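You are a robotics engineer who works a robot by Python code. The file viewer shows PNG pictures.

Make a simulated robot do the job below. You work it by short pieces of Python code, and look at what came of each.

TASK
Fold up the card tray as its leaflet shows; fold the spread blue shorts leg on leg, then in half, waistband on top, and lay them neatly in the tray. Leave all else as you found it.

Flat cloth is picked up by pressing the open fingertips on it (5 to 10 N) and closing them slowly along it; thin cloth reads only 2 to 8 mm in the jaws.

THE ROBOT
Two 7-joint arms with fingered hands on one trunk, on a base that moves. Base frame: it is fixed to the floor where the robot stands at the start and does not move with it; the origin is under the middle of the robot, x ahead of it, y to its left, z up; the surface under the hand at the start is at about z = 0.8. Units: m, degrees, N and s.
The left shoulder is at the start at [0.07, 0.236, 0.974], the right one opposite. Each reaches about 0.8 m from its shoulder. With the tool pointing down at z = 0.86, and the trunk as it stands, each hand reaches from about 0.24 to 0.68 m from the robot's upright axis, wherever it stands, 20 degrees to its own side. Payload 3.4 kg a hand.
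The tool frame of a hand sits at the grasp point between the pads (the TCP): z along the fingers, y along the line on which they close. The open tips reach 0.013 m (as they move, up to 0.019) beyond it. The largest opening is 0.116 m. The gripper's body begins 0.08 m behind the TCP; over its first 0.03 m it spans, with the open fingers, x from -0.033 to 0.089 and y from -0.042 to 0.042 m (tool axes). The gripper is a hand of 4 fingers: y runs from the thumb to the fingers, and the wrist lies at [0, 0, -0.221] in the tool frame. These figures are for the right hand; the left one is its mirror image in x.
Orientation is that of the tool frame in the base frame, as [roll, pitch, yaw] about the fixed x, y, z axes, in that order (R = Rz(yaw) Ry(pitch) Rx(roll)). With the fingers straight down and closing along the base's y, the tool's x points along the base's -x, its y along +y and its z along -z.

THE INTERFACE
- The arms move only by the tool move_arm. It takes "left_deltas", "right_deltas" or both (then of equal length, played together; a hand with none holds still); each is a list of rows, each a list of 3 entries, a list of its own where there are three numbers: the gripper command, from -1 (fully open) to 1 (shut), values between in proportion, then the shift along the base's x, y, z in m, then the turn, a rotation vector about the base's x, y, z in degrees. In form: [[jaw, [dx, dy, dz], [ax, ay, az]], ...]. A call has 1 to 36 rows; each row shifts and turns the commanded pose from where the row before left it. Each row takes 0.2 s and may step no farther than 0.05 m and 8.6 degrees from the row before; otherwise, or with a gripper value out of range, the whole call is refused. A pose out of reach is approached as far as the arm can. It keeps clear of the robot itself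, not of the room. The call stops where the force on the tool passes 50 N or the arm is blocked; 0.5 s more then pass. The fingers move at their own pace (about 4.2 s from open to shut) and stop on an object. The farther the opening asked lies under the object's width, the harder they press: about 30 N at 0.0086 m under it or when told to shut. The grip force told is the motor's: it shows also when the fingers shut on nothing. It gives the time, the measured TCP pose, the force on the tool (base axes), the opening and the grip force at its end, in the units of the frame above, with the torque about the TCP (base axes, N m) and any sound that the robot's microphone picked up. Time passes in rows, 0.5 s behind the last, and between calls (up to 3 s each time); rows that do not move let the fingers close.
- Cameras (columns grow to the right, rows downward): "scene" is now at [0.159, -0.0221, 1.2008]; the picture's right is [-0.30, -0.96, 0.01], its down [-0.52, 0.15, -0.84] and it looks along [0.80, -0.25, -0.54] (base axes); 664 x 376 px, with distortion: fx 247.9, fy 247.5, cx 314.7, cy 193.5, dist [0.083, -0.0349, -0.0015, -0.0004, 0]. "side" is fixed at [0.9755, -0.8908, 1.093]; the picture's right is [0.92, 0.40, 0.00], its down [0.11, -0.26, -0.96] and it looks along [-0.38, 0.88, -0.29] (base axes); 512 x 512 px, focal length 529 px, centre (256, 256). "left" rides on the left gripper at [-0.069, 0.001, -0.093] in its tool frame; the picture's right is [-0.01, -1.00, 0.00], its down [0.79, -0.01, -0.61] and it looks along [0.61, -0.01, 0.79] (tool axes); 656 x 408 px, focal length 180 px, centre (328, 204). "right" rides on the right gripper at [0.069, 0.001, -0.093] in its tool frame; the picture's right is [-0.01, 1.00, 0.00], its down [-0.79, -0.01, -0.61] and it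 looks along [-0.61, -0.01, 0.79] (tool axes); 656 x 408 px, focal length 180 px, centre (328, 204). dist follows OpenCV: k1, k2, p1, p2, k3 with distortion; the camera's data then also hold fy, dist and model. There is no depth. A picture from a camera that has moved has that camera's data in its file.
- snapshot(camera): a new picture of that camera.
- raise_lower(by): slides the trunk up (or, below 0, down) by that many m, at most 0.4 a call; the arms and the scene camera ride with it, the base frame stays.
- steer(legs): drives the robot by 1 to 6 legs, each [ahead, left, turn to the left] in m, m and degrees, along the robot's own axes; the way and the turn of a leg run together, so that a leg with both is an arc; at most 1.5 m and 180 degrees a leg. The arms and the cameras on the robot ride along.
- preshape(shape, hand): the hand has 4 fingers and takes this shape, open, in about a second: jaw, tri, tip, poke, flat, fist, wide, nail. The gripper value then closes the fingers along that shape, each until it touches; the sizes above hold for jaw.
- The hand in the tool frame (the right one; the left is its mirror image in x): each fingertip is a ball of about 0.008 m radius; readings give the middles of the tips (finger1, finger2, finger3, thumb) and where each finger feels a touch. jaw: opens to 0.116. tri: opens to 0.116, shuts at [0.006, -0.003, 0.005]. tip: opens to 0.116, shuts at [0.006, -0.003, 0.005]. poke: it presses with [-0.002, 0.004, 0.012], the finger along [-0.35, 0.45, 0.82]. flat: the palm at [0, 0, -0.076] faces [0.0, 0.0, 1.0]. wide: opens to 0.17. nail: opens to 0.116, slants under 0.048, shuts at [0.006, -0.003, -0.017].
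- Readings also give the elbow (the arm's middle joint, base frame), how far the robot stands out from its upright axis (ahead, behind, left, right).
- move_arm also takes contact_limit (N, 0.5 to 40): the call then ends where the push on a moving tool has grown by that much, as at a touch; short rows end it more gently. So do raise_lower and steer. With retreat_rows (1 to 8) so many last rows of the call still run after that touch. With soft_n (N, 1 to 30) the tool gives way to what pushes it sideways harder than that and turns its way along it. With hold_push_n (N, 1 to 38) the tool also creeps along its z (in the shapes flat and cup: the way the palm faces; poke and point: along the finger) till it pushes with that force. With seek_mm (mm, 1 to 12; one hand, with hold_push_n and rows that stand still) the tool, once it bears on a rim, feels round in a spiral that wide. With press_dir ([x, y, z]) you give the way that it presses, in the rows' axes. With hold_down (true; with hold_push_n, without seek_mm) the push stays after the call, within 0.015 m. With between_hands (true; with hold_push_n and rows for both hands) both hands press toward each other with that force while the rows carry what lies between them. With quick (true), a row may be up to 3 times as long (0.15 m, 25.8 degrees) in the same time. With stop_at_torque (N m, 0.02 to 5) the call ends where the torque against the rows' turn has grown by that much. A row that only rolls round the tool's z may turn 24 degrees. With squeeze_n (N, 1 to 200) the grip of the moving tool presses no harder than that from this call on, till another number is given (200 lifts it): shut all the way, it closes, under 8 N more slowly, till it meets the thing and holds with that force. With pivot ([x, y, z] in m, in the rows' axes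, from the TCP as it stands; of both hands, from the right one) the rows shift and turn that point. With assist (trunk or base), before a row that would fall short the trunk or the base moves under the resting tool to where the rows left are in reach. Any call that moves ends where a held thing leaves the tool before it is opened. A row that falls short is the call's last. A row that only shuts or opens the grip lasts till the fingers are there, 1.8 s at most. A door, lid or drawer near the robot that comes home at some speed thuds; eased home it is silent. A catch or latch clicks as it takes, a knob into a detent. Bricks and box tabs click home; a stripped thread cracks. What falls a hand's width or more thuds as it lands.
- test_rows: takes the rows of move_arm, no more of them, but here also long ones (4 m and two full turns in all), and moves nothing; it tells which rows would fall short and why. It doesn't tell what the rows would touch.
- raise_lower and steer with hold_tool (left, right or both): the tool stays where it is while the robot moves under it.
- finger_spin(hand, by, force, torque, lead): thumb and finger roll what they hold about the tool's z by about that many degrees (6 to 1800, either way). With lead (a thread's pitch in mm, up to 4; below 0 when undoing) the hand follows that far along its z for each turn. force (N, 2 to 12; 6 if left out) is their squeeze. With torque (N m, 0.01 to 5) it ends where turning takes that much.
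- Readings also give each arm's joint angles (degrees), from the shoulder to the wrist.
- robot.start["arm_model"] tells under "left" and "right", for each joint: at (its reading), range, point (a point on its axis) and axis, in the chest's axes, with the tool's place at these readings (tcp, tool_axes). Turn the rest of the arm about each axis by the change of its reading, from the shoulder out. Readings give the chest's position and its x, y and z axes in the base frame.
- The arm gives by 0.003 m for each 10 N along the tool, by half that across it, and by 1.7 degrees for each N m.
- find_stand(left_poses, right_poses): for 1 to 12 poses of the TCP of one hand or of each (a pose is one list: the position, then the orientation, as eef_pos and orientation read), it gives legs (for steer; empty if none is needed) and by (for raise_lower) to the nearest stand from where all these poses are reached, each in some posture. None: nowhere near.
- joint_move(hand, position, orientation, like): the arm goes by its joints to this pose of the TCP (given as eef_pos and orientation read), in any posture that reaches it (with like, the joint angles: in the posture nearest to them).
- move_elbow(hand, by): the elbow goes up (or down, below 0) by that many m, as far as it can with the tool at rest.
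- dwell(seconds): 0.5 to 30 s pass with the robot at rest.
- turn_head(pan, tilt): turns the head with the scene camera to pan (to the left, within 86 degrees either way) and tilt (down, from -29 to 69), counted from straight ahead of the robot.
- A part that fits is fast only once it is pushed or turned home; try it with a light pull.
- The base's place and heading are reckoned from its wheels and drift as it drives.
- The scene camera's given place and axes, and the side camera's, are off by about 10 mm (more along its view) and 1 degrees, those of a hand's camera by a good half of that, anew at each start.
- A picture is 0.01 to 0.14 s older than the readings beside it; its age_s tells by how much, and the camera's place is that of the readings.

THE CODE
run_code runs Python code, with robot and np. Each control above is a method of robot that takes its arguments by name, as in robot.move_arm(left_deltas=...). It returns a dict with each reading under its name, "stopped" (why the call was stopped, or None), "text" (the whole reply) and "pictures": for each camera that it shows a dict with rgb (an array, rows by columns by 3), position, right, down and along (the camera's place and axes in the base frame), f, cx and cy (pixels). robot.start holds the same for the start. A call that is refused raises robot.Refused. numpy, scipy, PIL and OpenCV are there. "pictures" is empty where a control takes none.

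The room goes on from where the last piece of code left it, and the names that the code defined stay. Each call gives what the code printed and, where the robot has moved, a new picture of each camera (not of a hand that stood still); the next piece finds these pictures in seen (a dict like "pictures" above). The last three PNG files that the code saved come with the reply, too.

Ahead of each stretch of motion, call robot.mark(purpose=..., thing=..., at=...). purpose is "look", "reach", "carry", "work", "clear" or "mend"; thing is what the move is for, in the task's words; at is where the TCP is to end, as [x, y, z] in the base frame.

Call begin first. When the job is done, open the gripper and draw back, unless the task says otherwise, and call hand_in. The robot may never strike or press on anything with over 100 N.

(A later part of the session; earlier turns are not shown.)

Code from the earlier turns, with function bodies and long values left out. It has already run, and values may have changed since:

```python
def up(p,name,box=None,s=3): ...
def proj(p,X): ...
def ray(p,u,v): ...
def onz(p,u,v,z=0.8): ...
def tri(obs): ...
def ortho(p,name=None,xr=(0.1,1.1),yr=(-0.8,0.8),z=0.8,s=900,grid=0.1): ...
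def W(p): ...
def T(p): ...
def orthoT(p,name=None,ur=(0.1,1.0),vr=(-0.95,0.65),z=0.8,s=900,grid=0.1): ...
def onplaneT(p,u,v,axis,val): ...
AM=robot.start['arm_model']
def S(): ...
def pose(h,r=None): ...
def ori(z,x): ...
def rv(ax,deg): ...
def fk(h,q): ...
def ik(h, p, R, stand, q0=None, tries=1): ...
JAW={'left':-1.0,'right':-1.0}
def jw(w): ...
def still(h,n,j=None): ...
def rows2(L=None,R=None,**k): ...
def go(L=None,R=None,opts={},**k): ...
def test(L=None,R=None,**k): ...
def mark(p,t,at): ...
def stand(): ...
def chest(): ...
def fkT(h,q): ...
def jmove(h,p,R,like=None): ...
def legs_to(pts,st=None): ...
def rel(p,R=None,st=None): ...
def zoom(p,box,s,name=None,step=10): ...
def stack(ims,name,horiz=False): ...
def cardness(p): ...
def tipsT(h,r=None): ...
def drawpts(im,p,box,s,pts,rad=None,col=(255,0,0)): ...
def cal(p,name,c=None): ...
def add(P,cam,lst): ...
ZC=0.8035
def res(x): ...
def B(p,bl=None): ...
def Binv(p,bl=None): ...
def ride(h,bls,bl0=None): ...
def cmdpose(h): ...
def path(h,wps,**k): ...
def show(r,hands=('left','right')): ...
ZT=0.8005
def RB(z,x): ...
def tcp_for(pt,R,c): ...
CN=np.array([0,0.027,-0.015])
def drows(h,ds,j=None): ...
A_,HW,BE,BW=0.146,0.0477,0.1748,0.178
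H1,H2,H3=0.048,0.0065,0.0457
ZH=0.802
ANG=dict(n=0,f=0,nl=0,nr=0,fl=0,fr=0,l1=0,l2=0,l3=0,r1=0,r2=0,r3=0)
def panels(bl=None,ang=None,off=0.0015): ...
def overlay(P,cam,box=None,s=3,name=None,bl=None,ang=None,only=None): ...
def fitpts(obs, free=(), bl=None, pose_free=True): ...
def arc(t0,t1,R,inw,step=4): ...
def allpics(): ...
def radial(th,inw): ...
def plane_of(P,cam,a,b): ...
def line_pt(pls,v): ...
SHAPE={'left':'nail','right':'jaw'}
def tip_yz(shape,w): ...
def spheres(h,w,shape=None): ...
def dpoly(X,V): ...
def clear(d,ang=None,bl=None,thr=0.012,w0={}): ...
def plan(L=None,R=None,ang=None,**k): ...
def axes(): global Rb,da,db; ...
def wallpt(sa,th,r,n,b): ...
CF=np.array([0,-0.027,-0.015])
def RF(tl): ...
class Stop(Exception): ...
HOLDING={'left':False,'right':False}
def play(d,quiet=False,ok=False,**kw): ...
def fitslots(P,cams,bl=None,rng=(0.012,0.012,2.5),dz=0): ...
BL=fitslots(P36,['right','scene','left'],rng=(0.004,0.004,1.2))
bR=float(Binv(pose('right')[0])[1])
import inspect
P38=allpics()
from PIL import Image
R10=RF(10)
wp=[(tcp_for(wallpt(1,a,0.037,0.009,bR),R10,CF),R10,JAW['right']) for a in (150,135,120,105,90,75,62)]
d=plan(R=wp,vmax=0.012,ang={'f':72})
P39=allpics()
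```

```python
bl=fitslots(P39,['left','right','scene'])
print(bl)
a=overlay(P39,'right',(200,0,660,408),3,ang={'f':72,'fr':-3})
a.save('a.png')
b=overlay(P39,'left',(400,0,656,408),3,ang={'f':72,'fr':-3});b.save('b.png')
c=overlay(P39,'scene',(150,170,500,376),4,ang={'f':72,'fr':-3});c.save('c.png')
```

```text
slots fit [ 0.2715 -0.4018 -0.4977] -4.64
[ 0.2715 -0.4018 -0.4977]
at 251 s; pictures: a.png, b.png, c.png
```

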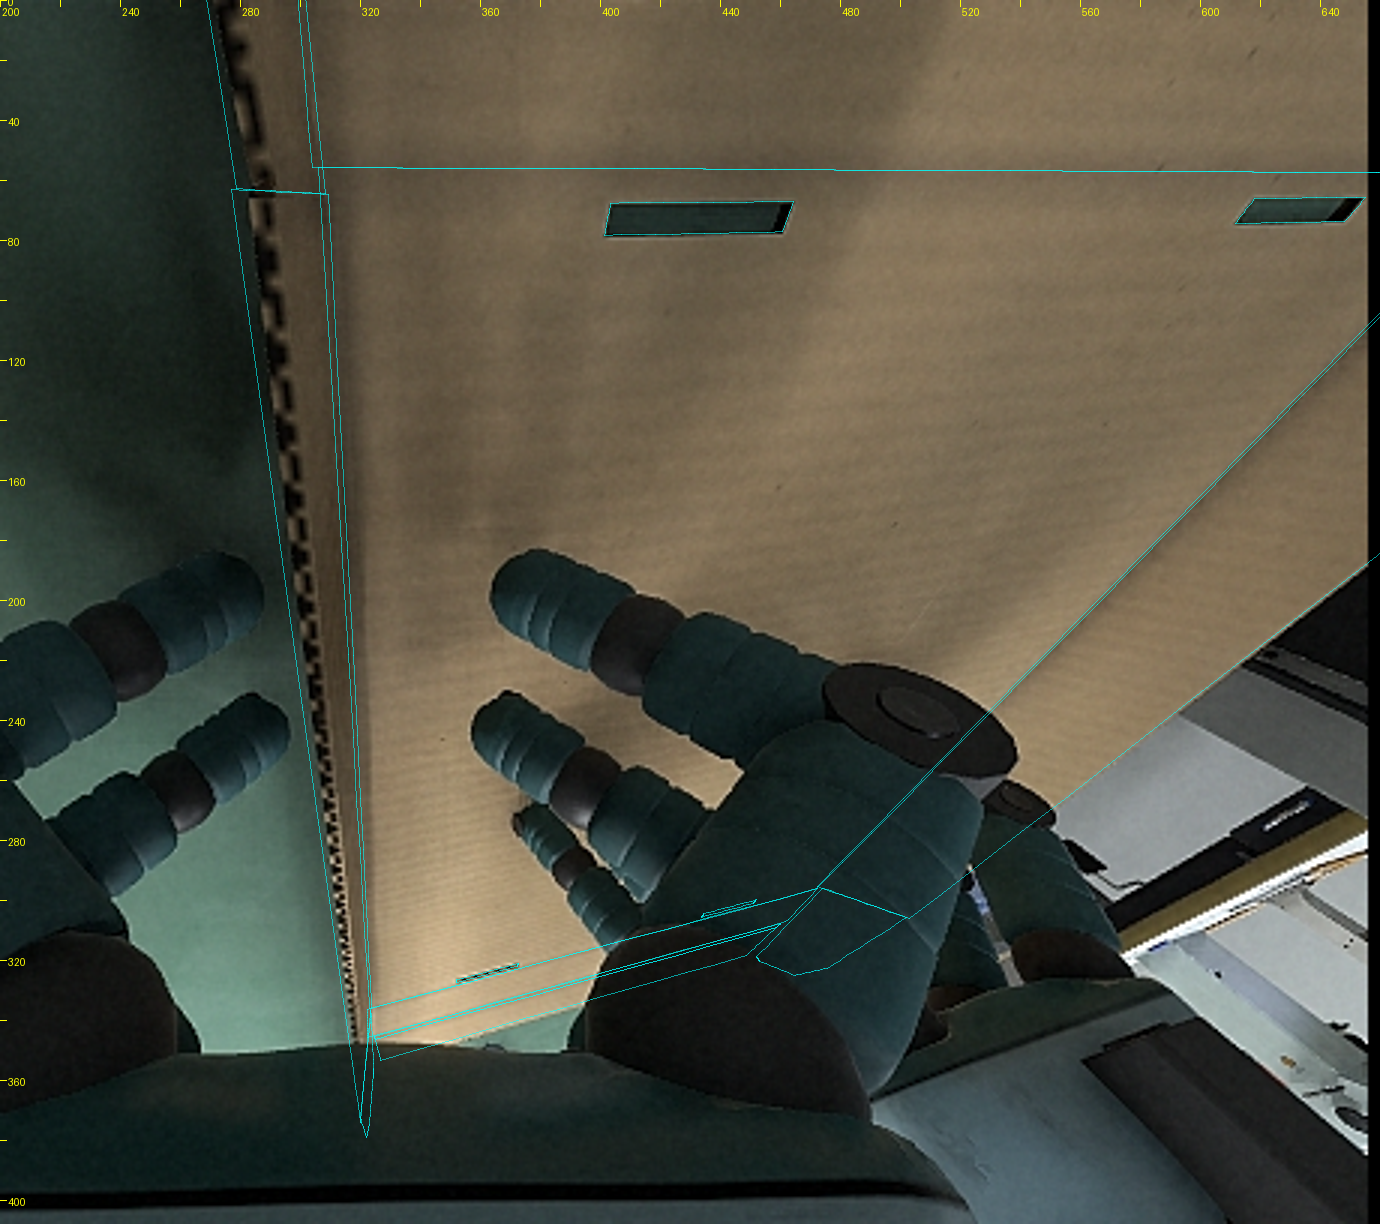

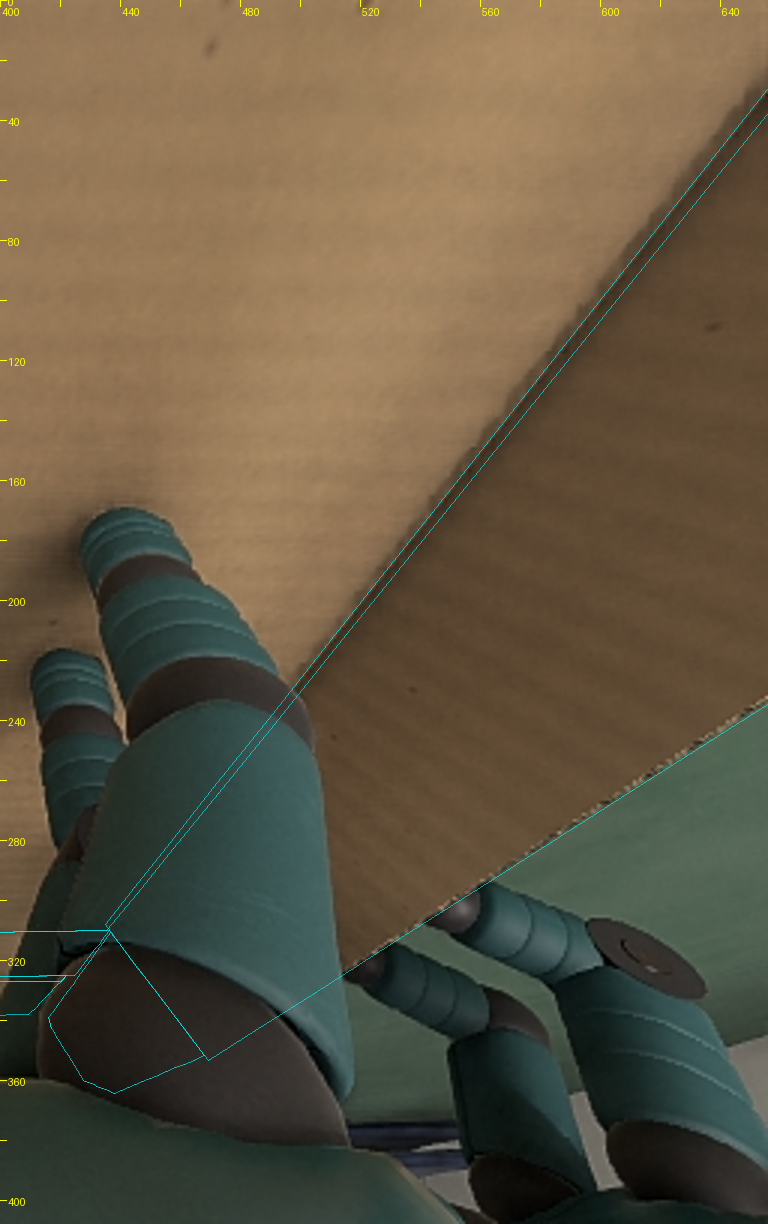

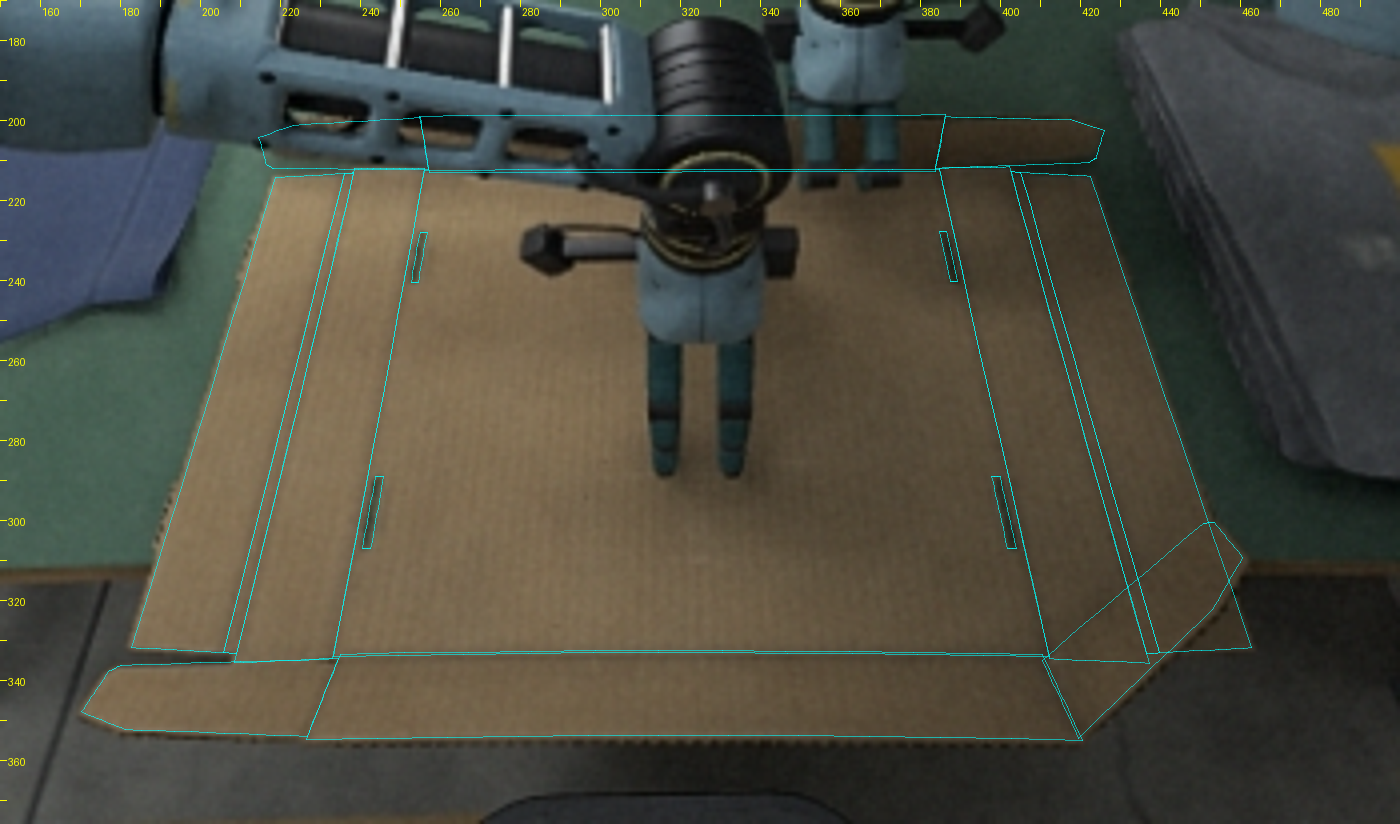

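```python
b,g=fitpts([(P39,'right','f',(2,3,None),291,64),(P39,'right','f',(2,3,None),304,197),(P39,'right','f',(2,3,None),310.5,262)],free=('f',),pose_free=False)
ANG['f']=float(g['f'])
print(A_,BW,BE,HW,H1,H2,H3,ZH,ZC,ZT)
r=S();print([k for k in r.keys()])
print(r['text'])
```

```text
fit [ 0.2718 -0.402  -0.472 ] {'f': 76.1} res [ 0.4 -0.2 -0.4]
0.146 0.178 0.1748 0.0477 0.048 0.0065 0.0457 0.802 0.8035 0.8005
['stopped', 'text', 'time', 'left_eef_pos', 'left_orientation', 'left_wrist_force', 'left_wrist_torque', 'left_grip_width', 'left_grasp_force', 'left_shape', 'left_fingertips', 'left_touch', 'left_joint angles', 'left_elbow', 'right_eef_pos', 'right_orientation', 'right_wrist_force', 'right_wrist_torque', 'right_grip_width', 'right_grasp_force', 'right_shape', 'right_fingertips', 'right_joint angles', 'right_elbow', "right joints allow a turn about the tool's z of", 'trunk travel left (down, up)', 'robot x, y, heading', 'stands out', 'chest position', 'chest axes', 'head pan, tilt', 'pictures']
time: 251.5
left_eef_pos: [0.3903, -0.308, 0.8133]
left_orientation: [-180.0, -0.3, -73.5]
left_wrist_force: [-0.6, 0.3, 22.0]
left_wrist_torque: [0.07, -0.01, 0.0]
left_grip_width: 0.1153
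left_grasp_force: 0.1
left_shape: jaw
left_fingertips: [[-0.0191, 0.066, 0.0037], [0.0194, 0.0654, 0.0051], [0.0185, -0.0666, 0.0035], [-0.0194, -0.0662, 0.005]]
left_touch: [[-0.0188, 0.0657, 0.0099], [0.0191, 0.0656, 0.0101], [0.0186, -0.0663, 0.0104], [-0.0193, -0.066, 0.0095]]
left_joint angles: [83.7, 10.8, -109.2, 95.0, -98.5, 70.2, 85.9]
left_elbow: [0.262, -0.051, 1.137]
right_eef_pos: [0.5405, -0.3609, 0.8169]
right_orientation: [168.0, -0.1, -73.2]
right_wrist_force: [0.5, 0.7, -0.6]
right_wrist_torque: [-0.12, 0.08, 0.0]
right_grip_width: 0.0462
right_grasp_force: 0.1
right_shape: nail
right_fingertips: [[0.0194, 0.0275, -0.0139], [-0.0191, 0.0276, -0.0149], [-0.0186, -0.0283, -0.0141], [0.0187, -0.0298, -0.0138]]
right_joint angles: [84.9, 17.7, -111.1, 62.1, -75.0, 76.5, 42.0]
right_elbow: [0.423, -0.582, 1.142]
right joints allow a turn about the tool's z of: [130.0, -210.0]
trunk travel left (down, up): [-0.682, 0.258]
robot x, y, heading: [0.0124, -0.4, 17.3]
stands out: [0.62, 0.26, 0.32, 0.37]
chest position: [0.0154, -0.4013, 1.1803]
chest axes: [[0.9544, 0.2985, -0.0012], [-0.2985, 0.9544, 0.0002], [0.0012, 0.0002, 1.0]]
head pan, tilt: [0.0, 51.9]
at 251 s; pictures: none, as the robot has not moved
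```

```python
ims=[]
for P in (P38,P39):
    ims.append(zoom(cal(P['side'],'side'),(30,200,230,400),4,step=10))
stack(ims,'a.png',horiz=True)
overlay(P39,'right',(240,0,340,120),8,ang={'fr':0}).save('b.png')
overlay(P39,'side',(30,200,230,400),6,ang={'fr':0,'fl':0}).save('c.png')
```

```text
at 251 s; pictures: a.png, b.png, c.png
```

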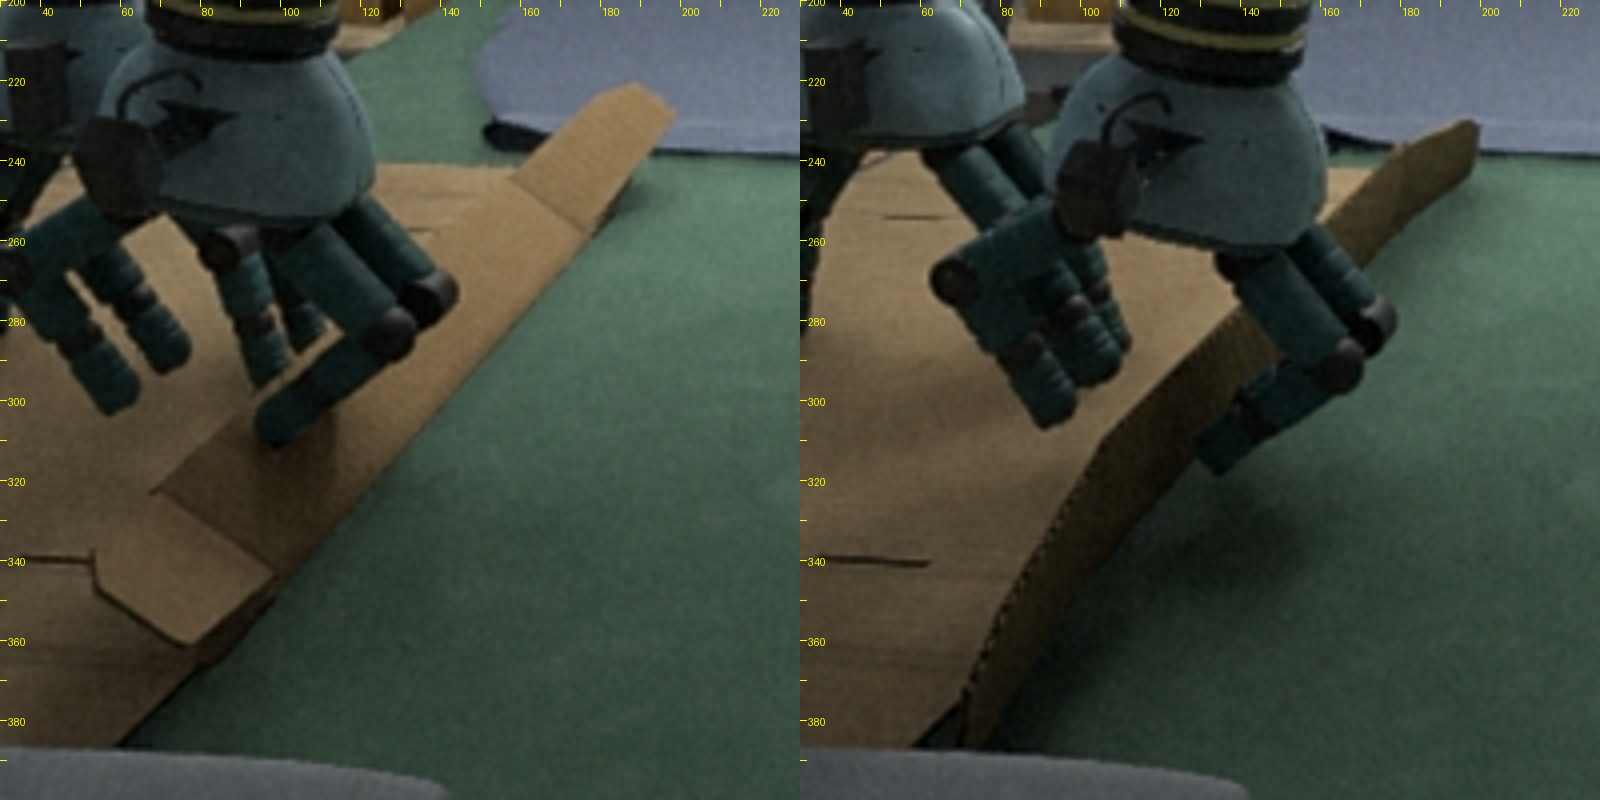

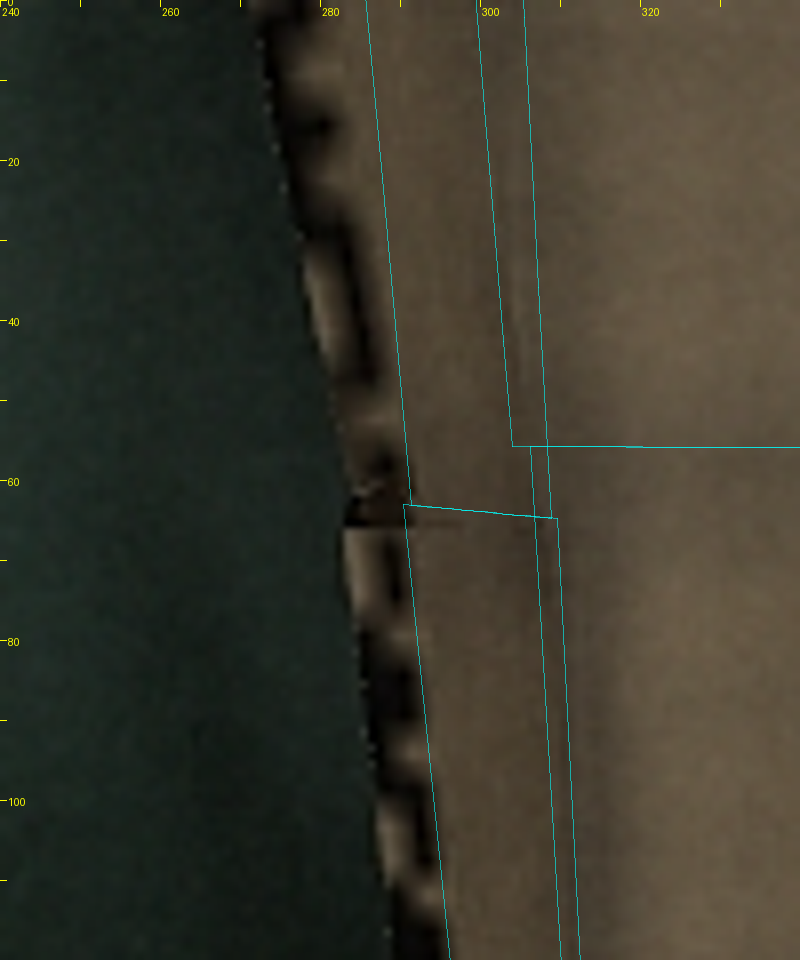

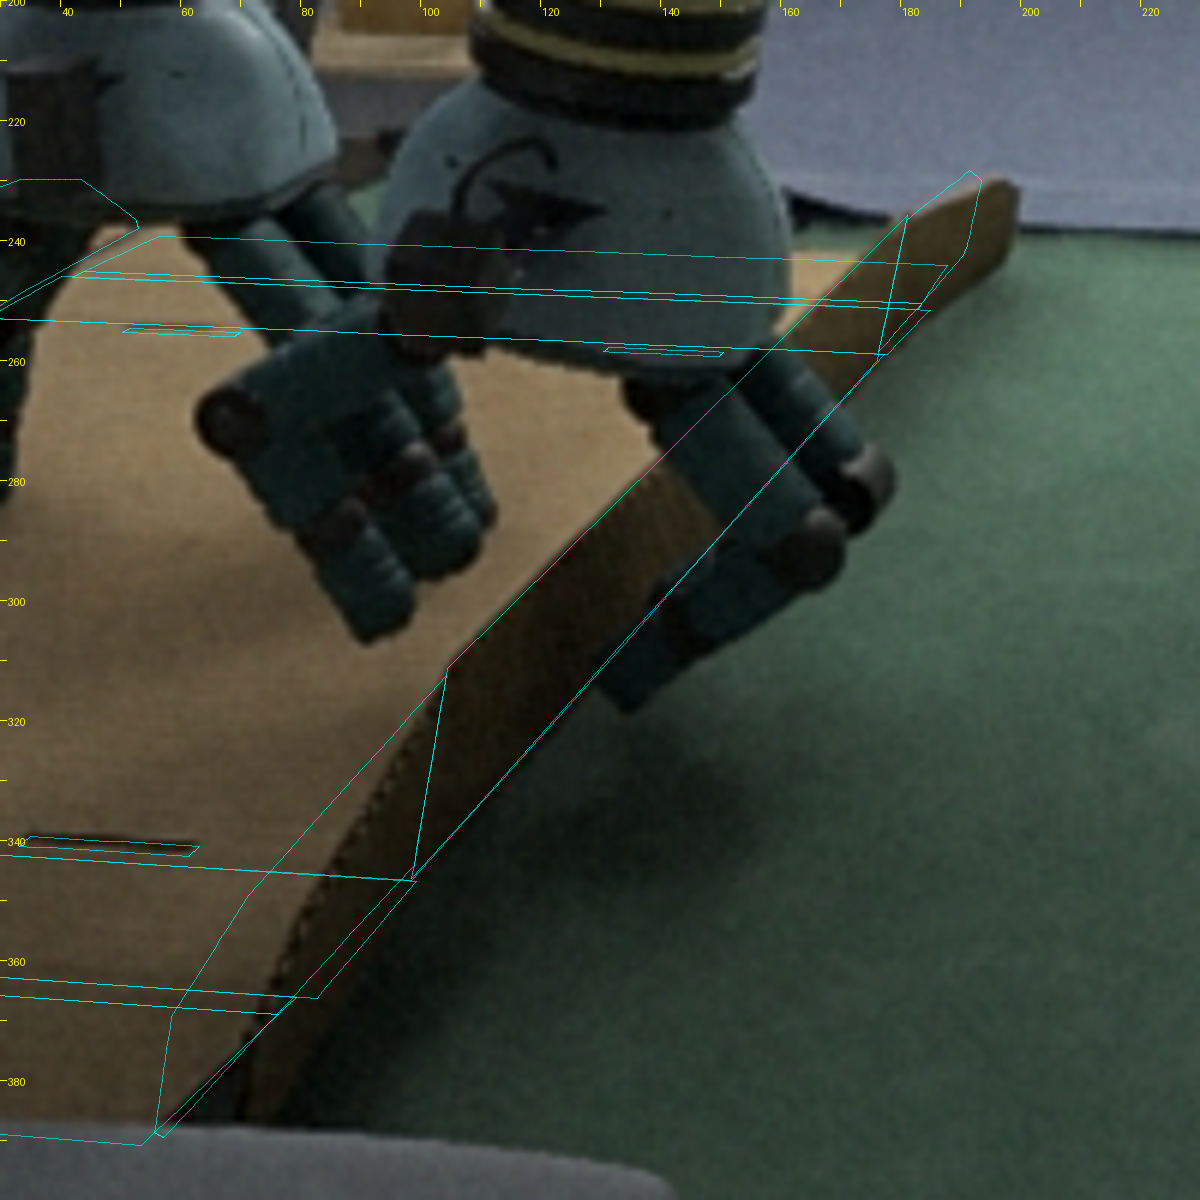

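```python
ANG['fr']=-6;ANG['fl']=-7
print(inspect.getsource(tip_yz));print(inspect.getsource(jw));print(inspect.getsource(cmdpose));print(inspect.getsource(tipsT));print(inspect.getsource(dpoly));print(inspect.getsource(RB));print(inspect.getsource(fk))
for w in (0,.01,.02,.03,.045,.05,.06,.07,.08,.1,.116): print(w,np.round(tip_yz('nail',w),4))
print(AM['right']['range'])
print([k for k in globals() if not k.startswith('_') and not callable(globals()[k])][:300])
```

```text
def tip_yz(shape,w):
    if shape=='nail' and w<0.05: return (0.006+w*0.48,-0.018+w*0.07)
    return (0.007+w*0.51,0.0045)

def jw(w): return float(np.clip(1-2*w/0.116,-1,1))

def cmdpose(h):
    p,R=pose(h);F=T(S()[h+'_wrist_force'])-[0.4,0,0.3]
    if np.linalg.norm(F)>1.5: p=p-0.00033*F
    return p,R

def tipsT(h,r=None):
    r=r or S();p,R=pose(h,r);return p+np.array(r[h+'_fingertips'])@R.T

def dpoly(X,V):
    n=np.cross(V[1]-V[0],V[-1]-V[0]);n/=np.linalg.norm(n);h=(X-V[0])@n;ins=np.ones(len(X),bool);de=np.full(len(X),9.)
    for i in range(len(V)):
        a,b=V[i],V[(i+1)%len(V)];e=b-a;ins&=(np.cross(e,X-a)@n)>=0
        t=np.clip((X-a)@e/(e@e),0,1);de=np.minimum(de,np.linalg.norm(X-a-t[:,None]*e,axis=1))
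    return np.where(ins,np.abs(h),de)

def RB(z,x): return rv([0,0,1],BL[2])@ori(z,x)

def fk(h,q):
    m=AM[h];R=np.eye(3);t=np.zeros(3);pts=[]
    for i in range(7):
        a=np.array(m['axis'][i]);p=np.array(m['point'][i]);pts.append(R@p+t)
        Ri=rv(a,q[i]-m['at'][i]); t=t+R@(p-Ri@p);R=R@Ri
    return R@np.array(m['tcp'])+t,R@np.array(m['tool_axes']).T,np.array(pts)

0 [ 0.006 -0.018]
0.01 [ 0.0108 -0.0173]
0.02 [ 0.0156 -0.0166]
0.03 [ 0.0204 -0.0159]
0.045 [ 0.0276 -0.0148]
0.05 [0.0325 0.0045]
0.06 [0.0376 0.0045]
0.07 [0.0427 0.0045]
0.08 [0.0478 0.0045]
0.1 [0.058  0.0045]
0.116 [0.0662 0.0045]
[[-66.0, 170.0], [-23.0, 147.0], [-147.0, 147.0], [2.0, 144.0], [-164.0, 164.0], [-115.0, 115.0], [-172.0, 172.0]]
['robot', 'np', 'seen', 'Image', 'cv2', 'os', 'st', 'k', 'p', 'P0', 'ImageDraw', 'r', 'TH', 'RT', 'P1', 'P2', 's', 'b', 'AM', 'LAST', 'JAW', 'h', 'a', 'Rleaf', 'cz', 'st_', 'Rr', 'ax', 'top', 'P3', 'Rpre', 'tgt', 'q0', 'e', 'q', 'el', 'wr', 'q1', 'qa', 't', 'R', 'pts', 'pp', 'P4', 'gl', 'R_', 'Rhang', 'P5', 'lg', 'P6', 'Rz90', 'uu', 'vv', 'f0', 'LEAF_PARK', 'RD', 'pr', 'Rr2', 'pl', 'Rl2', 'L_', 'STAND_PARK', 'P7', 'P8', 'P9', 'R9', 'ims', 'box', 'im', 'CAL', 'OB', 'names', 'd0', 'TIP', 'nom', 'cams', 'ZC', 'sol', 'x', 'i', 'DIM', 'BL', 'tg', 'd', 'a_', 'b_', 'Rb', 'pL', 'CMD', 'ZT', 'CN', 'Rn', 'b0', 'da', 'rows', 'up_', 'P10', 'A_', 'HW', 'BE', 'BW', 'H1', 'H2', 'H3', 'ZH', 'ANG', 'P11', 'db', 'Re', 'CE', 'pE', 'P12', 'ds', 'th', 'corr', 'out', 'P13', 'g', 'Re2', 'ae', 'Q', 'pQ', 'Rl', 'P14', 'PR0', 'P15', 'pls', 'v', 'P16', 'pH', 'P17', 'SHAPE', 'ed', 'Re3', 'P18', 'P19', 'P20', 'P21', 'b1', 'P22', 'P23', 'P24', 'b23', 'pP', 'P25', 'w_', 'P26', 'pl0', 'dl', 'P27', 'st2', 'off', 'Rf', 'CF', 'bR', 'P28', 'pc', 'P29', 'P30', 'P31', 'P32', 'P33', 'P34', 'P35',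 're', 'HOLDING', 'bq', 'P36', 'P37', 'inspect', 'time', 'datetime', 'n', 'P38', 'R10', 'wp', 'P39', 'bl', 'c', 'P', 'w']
at 251 s; pictures: none, as the robot has not moved
```

```python
axes()
bB=-0.03
RL0=RB([0,0,-1],[0,-1,0])
pL,RLc=pose('left');pR,RRc=pose('right')
print(np.round(RLc,2))
def ballT(a,b,z): return B([a,b,z])
Ra=RF(5)
Lw=[(pL+[0,0.004,0.018],RL0,-1),(B([0.028,0.108,0.832]),RL0,-1),(B([0.03,0.115,0.8185]),RL0,-1)]
Rw=[(pR+[0.003,0,0.05],RF(8),JAW['right']),(B([0.02,-0.115,0.88]),RF(6),None),(tcp_for(ballT(-0.195,bB-0.005,0.862),Ra,CN),Ra,None),(tcp_for(ballT(-0.201,bB,0.84),Ra,CN),Ra,None),(tcp_for(ballT(-0.195,bB,0.823),Ra,CN),Ra,None)]
d=plan(L=Lw,R=Rw,vmax=0.03,blend=1)
for w in Rw: print(np.round(w[0],3),ik('right',w[0],w[1],stand()))
```

```text
[[-0.01 -1.   -0.  ]
 [-1.    0.01 -0.01]
 [ 0.01 -0.   -1.  ]]
16 rows: ['every row is in reach']
  near ('left', 'base') min -6.6 mm at row 1 of 16, end 3.0
  near ('left', 'table') min -3.6 mm at row 1 of 16, end 6.0
  near ('right', 'base') min 7.0 mm at row 16 of 16, end 7.0
  near ('right', 'n') min 4.2 mm at row 16 of 16, end 5.3
  near ('right', 'f') min 4.1 mm at row 2 of 16, end 241.4
  near ('right', 'table') min 10.0 mm at row 16 of 16, end 10.0
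[ 0.414 -0.503  0.867] (np.float64(0.0), array([  92.,   23., -110.,   73.,  -76.,   78.,   48.]), array([ 0.232, -0.702,  1.175]), array([ 0.445, -0.503,  1.086]))
[ 0.291 -0.517  0.88 ] (np.float64(0.0), array([  97.,   42., -112.,  113.,  -86.,   74.,   70.]), array([ 0.193, -0.781,  1.193]), array([ 0.314, -0.517,  1.1  ]))
[ 0.102 -0.436  0.845] (np.float64(0.0), array([  91.,   23., -117.,  138., -105.,   70.,  117.]), array([ 0.233, -0.7  ,  1.168]), array([ 0.121, -0.436,  1.065]))
[ 0.096 -0.431  0.823] (np.float64(0.0), array([  80.,   24., -114.,  135., -112.,   75.,  116.]), array([ 0.226, -0.704,  1.121]), array([ 0.115, -0.431,  1.043]))
[ 0.102 -0.431  0.806] (np.float64(0.0), array([  76.,   25., -114.,  133., -115.,   76.,  114.]), array([ 0.22 , -0.709,  1.103]), array([ 0.121, -0.431,  1.026]))
at 251 s; pictures: scene, side
```

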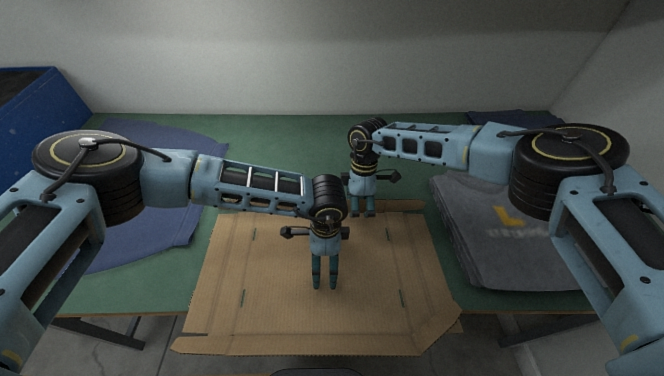

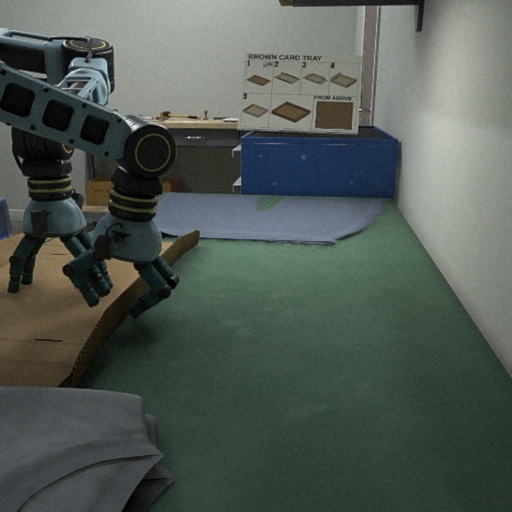

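```python
Lw=[(pL+[0,0.003,0.016],RL0,-1),(B([0.029,0.11,0.829]),RL0,-1),(B([0.03,0.115,0.818]),RL0,-1),(B([0.03,0.115,0.8075]),RL0,-1)]
Rw=[(pR+[0.005,0,0.052],RF(8),JAW['right']),(B([0.02,-0.115,0.88]),RF(6),None),(tcp_for(ballT(-0.195,bB-0.005,0.865),Ra,CN),Ra,None),(tcp_for(ballT(-0.203,bB,0.84),Ra,CN),Ra,None),(tcp_for(ballT(-0.196,bB,0.824),Ra,CN),Ra,None)]
d=plan(L=Lw,R=Rw,vmax=0.028,blend=0)
mark('reach','card tray: near long wall',Rw[-1][0])
r=play(d)
P40=allpics()
overlay(P40,'right',None,2).save('a.png')
```

```text
17 rows: ['every row is in reach']
  near ('left', 'base') min -8.0 mm at row 17 of 17, end -8.0
  near ('left', 'table') min -5.0 mm at row 17 of 17, end -5.0
  near ('right', 'base') min 8.0 mm at row 17 of 17, end 8.0
  near ('right', 'n') min 5.7 mm at row 17 of 17, end 5.7
  near ('right', 'f') min 6.6 mm at row 2 of 17, end 242.5
  near ('right', 'table') min 11.0 mm at row 17 of 17, end 11.0
t 255.4 stopped: None
  left p [ 0.3018 -0.2858  0.8134] B [0.0291 0.1164] z [ 0.  0. -1.] x [-0.01 -1.   -0.  ] F [-0.1  0.2 18.6] w 0.1153 g 0.1 q [87, 33, -113, 107, -100, 68, 76] el [ 0.21 -0.02  1.15]
  right p [ 0.1016 -0.4311  0.8058] B [-0.1699 -0.0306] z [-0.09 -0.   -1.  ] x [-0.01 -1.    0.  ] F [ 0.4 -0.2  0.5] w 0.0462 g 0.1 q [88, 18, -122, 132, -110, 65, 118] el [ 0.23 -0.68  1.15]
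   left_touch : [[-0.0191, 0.0674, 0.0099], [0.019, 0.0671, 0.0099], [0.0192, -0.0656, 0.0097], [-0.0188, -0.0662, 0.0098]]
at 255 s; pictures: scene, right, left, side, a.png
```

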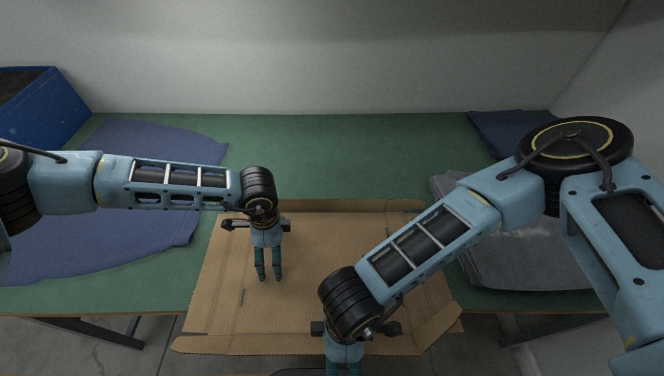

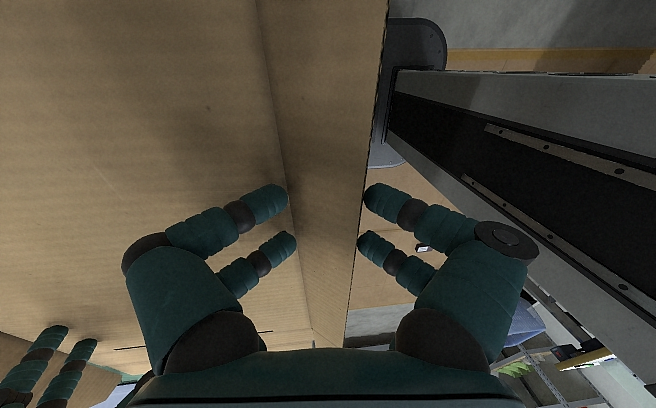

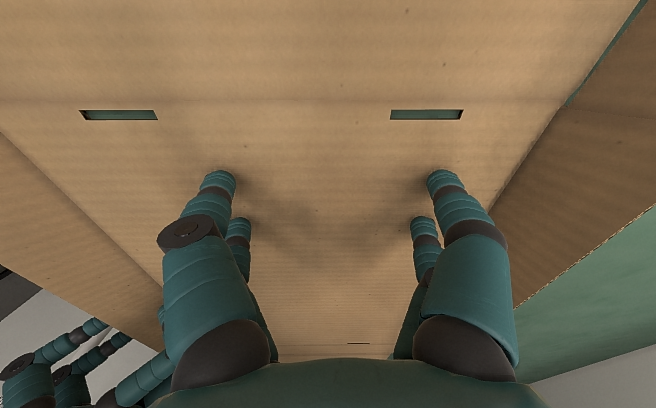

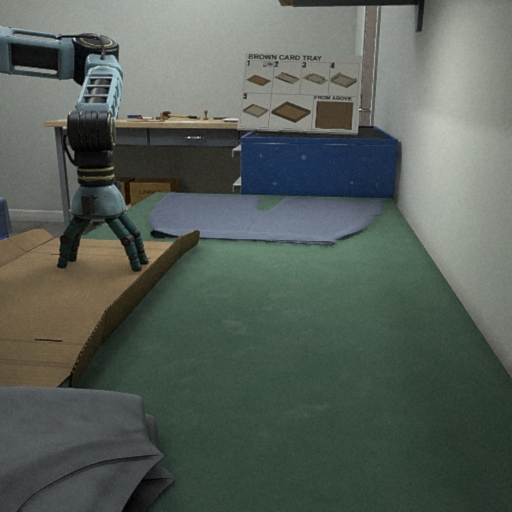

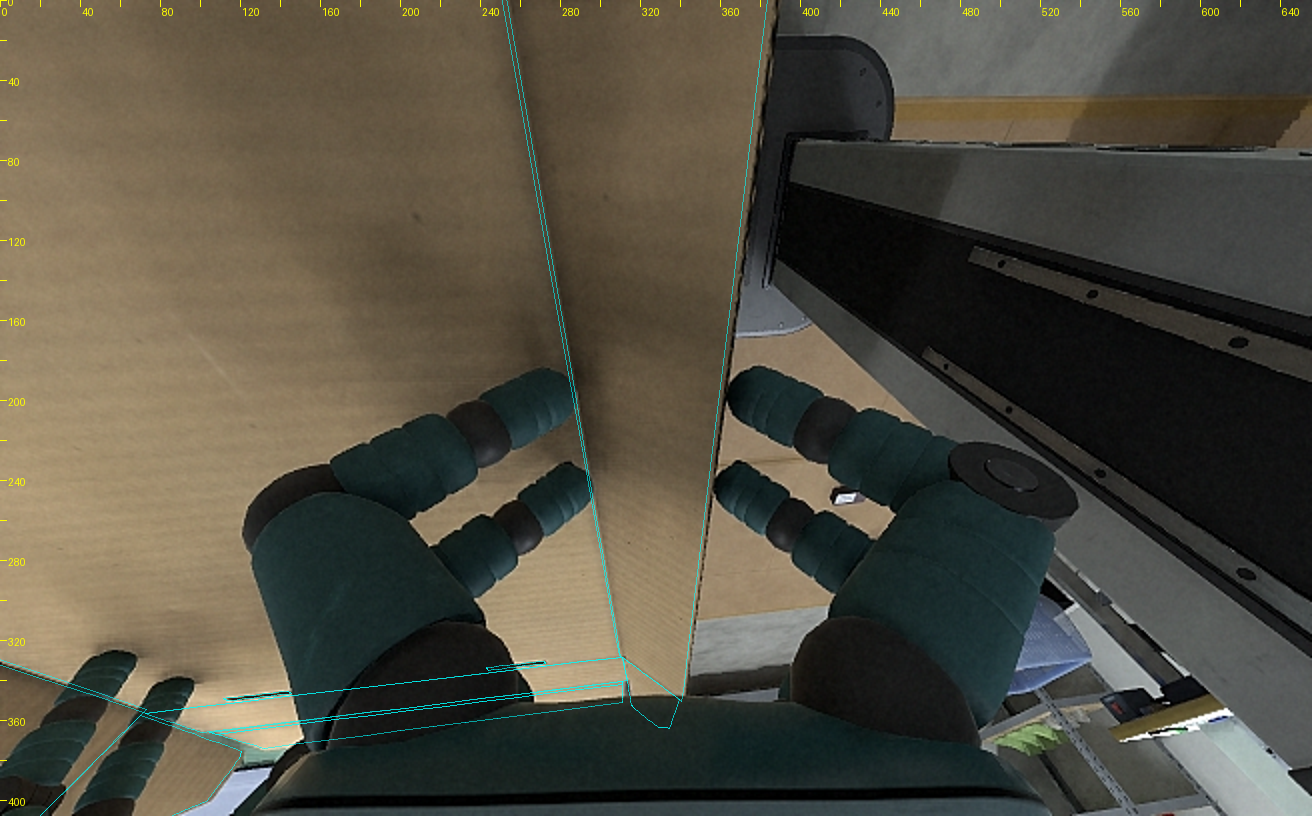

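```python
wp=[(tcp_for(ballT(-0.187,bB,0.8185),Ra,CN),Ra,None)]
for a in (42,52,62,72,80,88):
    Rq=RF(5+3*(a-42)/46);wp.append((tcp_for(wallpt(-1,a,0.037,0.009,bB),Rq,CN),Rq,None))
d=plan(R=wp,vmax=0.008,ang={'n':90})
mark('work','card tray: near long wall',wp[-1][0])
r=play(d)
P41=allpics()
overlay(P41,'right',None,2,ang={'n':85}).save('a.png')
print(r['right_fingertips'],r.get('right_touch'),np.round(T(r['left_wrist_force']),1))
```

```text
8 rows: ['every row is in reach']
  near ('right', 'base') min 2.7 mm at row 2 of 8, end 19.8
  near ('right', 'n') min -2.3 mm at row 1 of 8, end 2.4
  near ('right', 'table') min 5.7 mm at row 2 of 8, end 22.8
t 257.5 stopped: None
  right p [ 0.1378 -0.4318  0.819 ] B [-0.1338 -0.031 ] z [-0.13  0.   -0.99] x [-0.01 -1.   -0.  ] F [-6.5 -2.3 -5.2] w 0.0479 g 0.0 q [91, 22, -120, 127, -101, 64, 106] el [ 0.23 -0.7   1.16]
   left_touch : [[-0.0192, 0.0653, 0.0114], [0.0187, 0.0657, 0.01], [0.0189, -0.0671, 0.0116], [-0.019, -0.0674, 0.0112]]
   right_touch : [[0.0194, 0.024, -0.015], [-0.0189, 0.0242, -0.0153], None, None]
[[0.0192, 0.0288, -0.0125], [-0.019, 0.0297, -0.0128], [-0.0186, -0.0283, -0.0141], [0.0187, -0.0298, -0.0138]] [[0.0194, 0.024, -0.015], [-0.0189, 0.0242, -0.0153], None, None] [ 2.7  0.  17.7]
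at 258 s; pictures: scene, right, side, a.png
```

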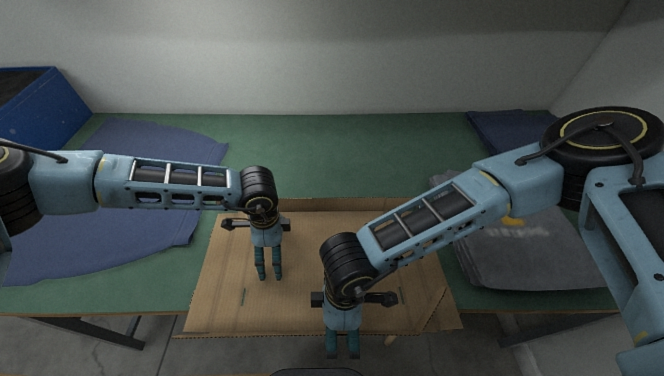

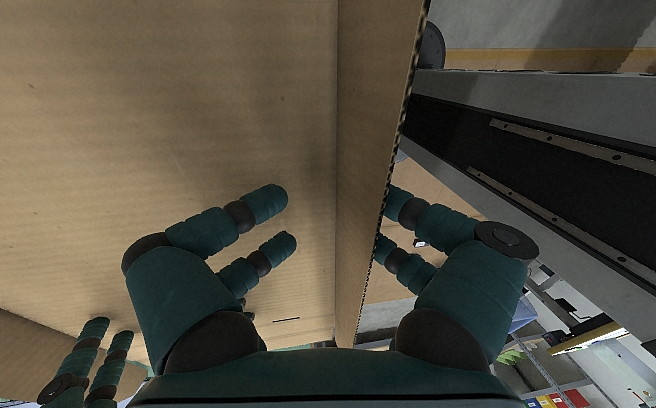

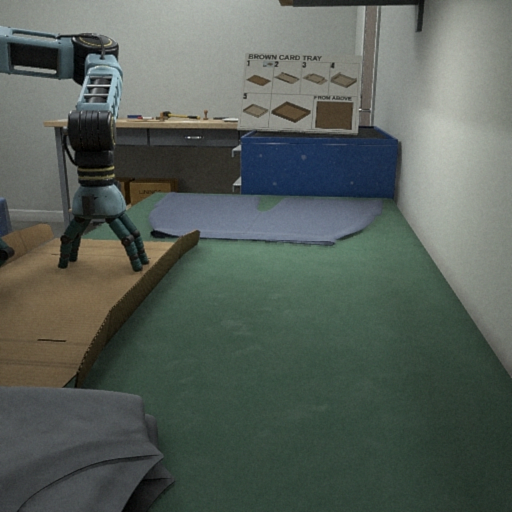

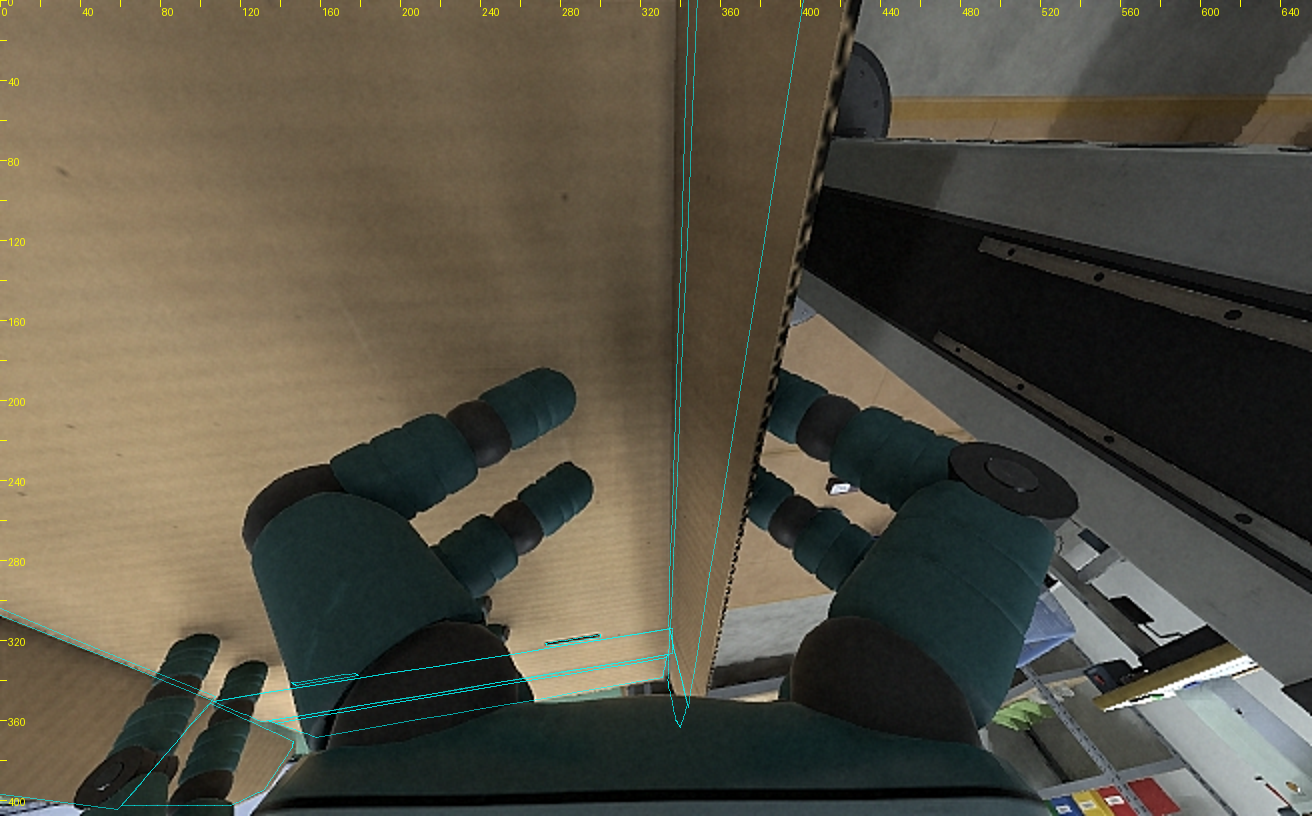

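```python
bl=fitslots(P41,['left','right','scene'],rng=(0.006,0.006,1.5))
b,g=fitpts([(P41,'right','n',(2,3,None),422,10),(P41,'right','n',(2,3,None),398,130),(P41,'right','n',(2,3,None),366,280)],free=('n',),bl=bl,pose_free=False)
print(np.round(Binv(tipsT('right'),bl),4))
overlay(P41,'right',None,2,bl=bl,ang=g).save('a.png')
overlay(P41,'left',None,2,bl=bl,ang=g).save('b.png')
```

```text
slots fit [ 0.2737 -0.403   0.0217] -4.05
fit [ 0.2737 -0.403   0.0217] {'n': 73.4} res [-0.4  0.4  0. ]
[[-0.163  -0.0478  0.8351]
 [-0.1636 -0.0096  0.8356]
 [-0.1059 -0.0104  0.8294]
 [-0.1047 -0.0477  0.8288]]
at 258 s; pictures: a.png, b.png
```

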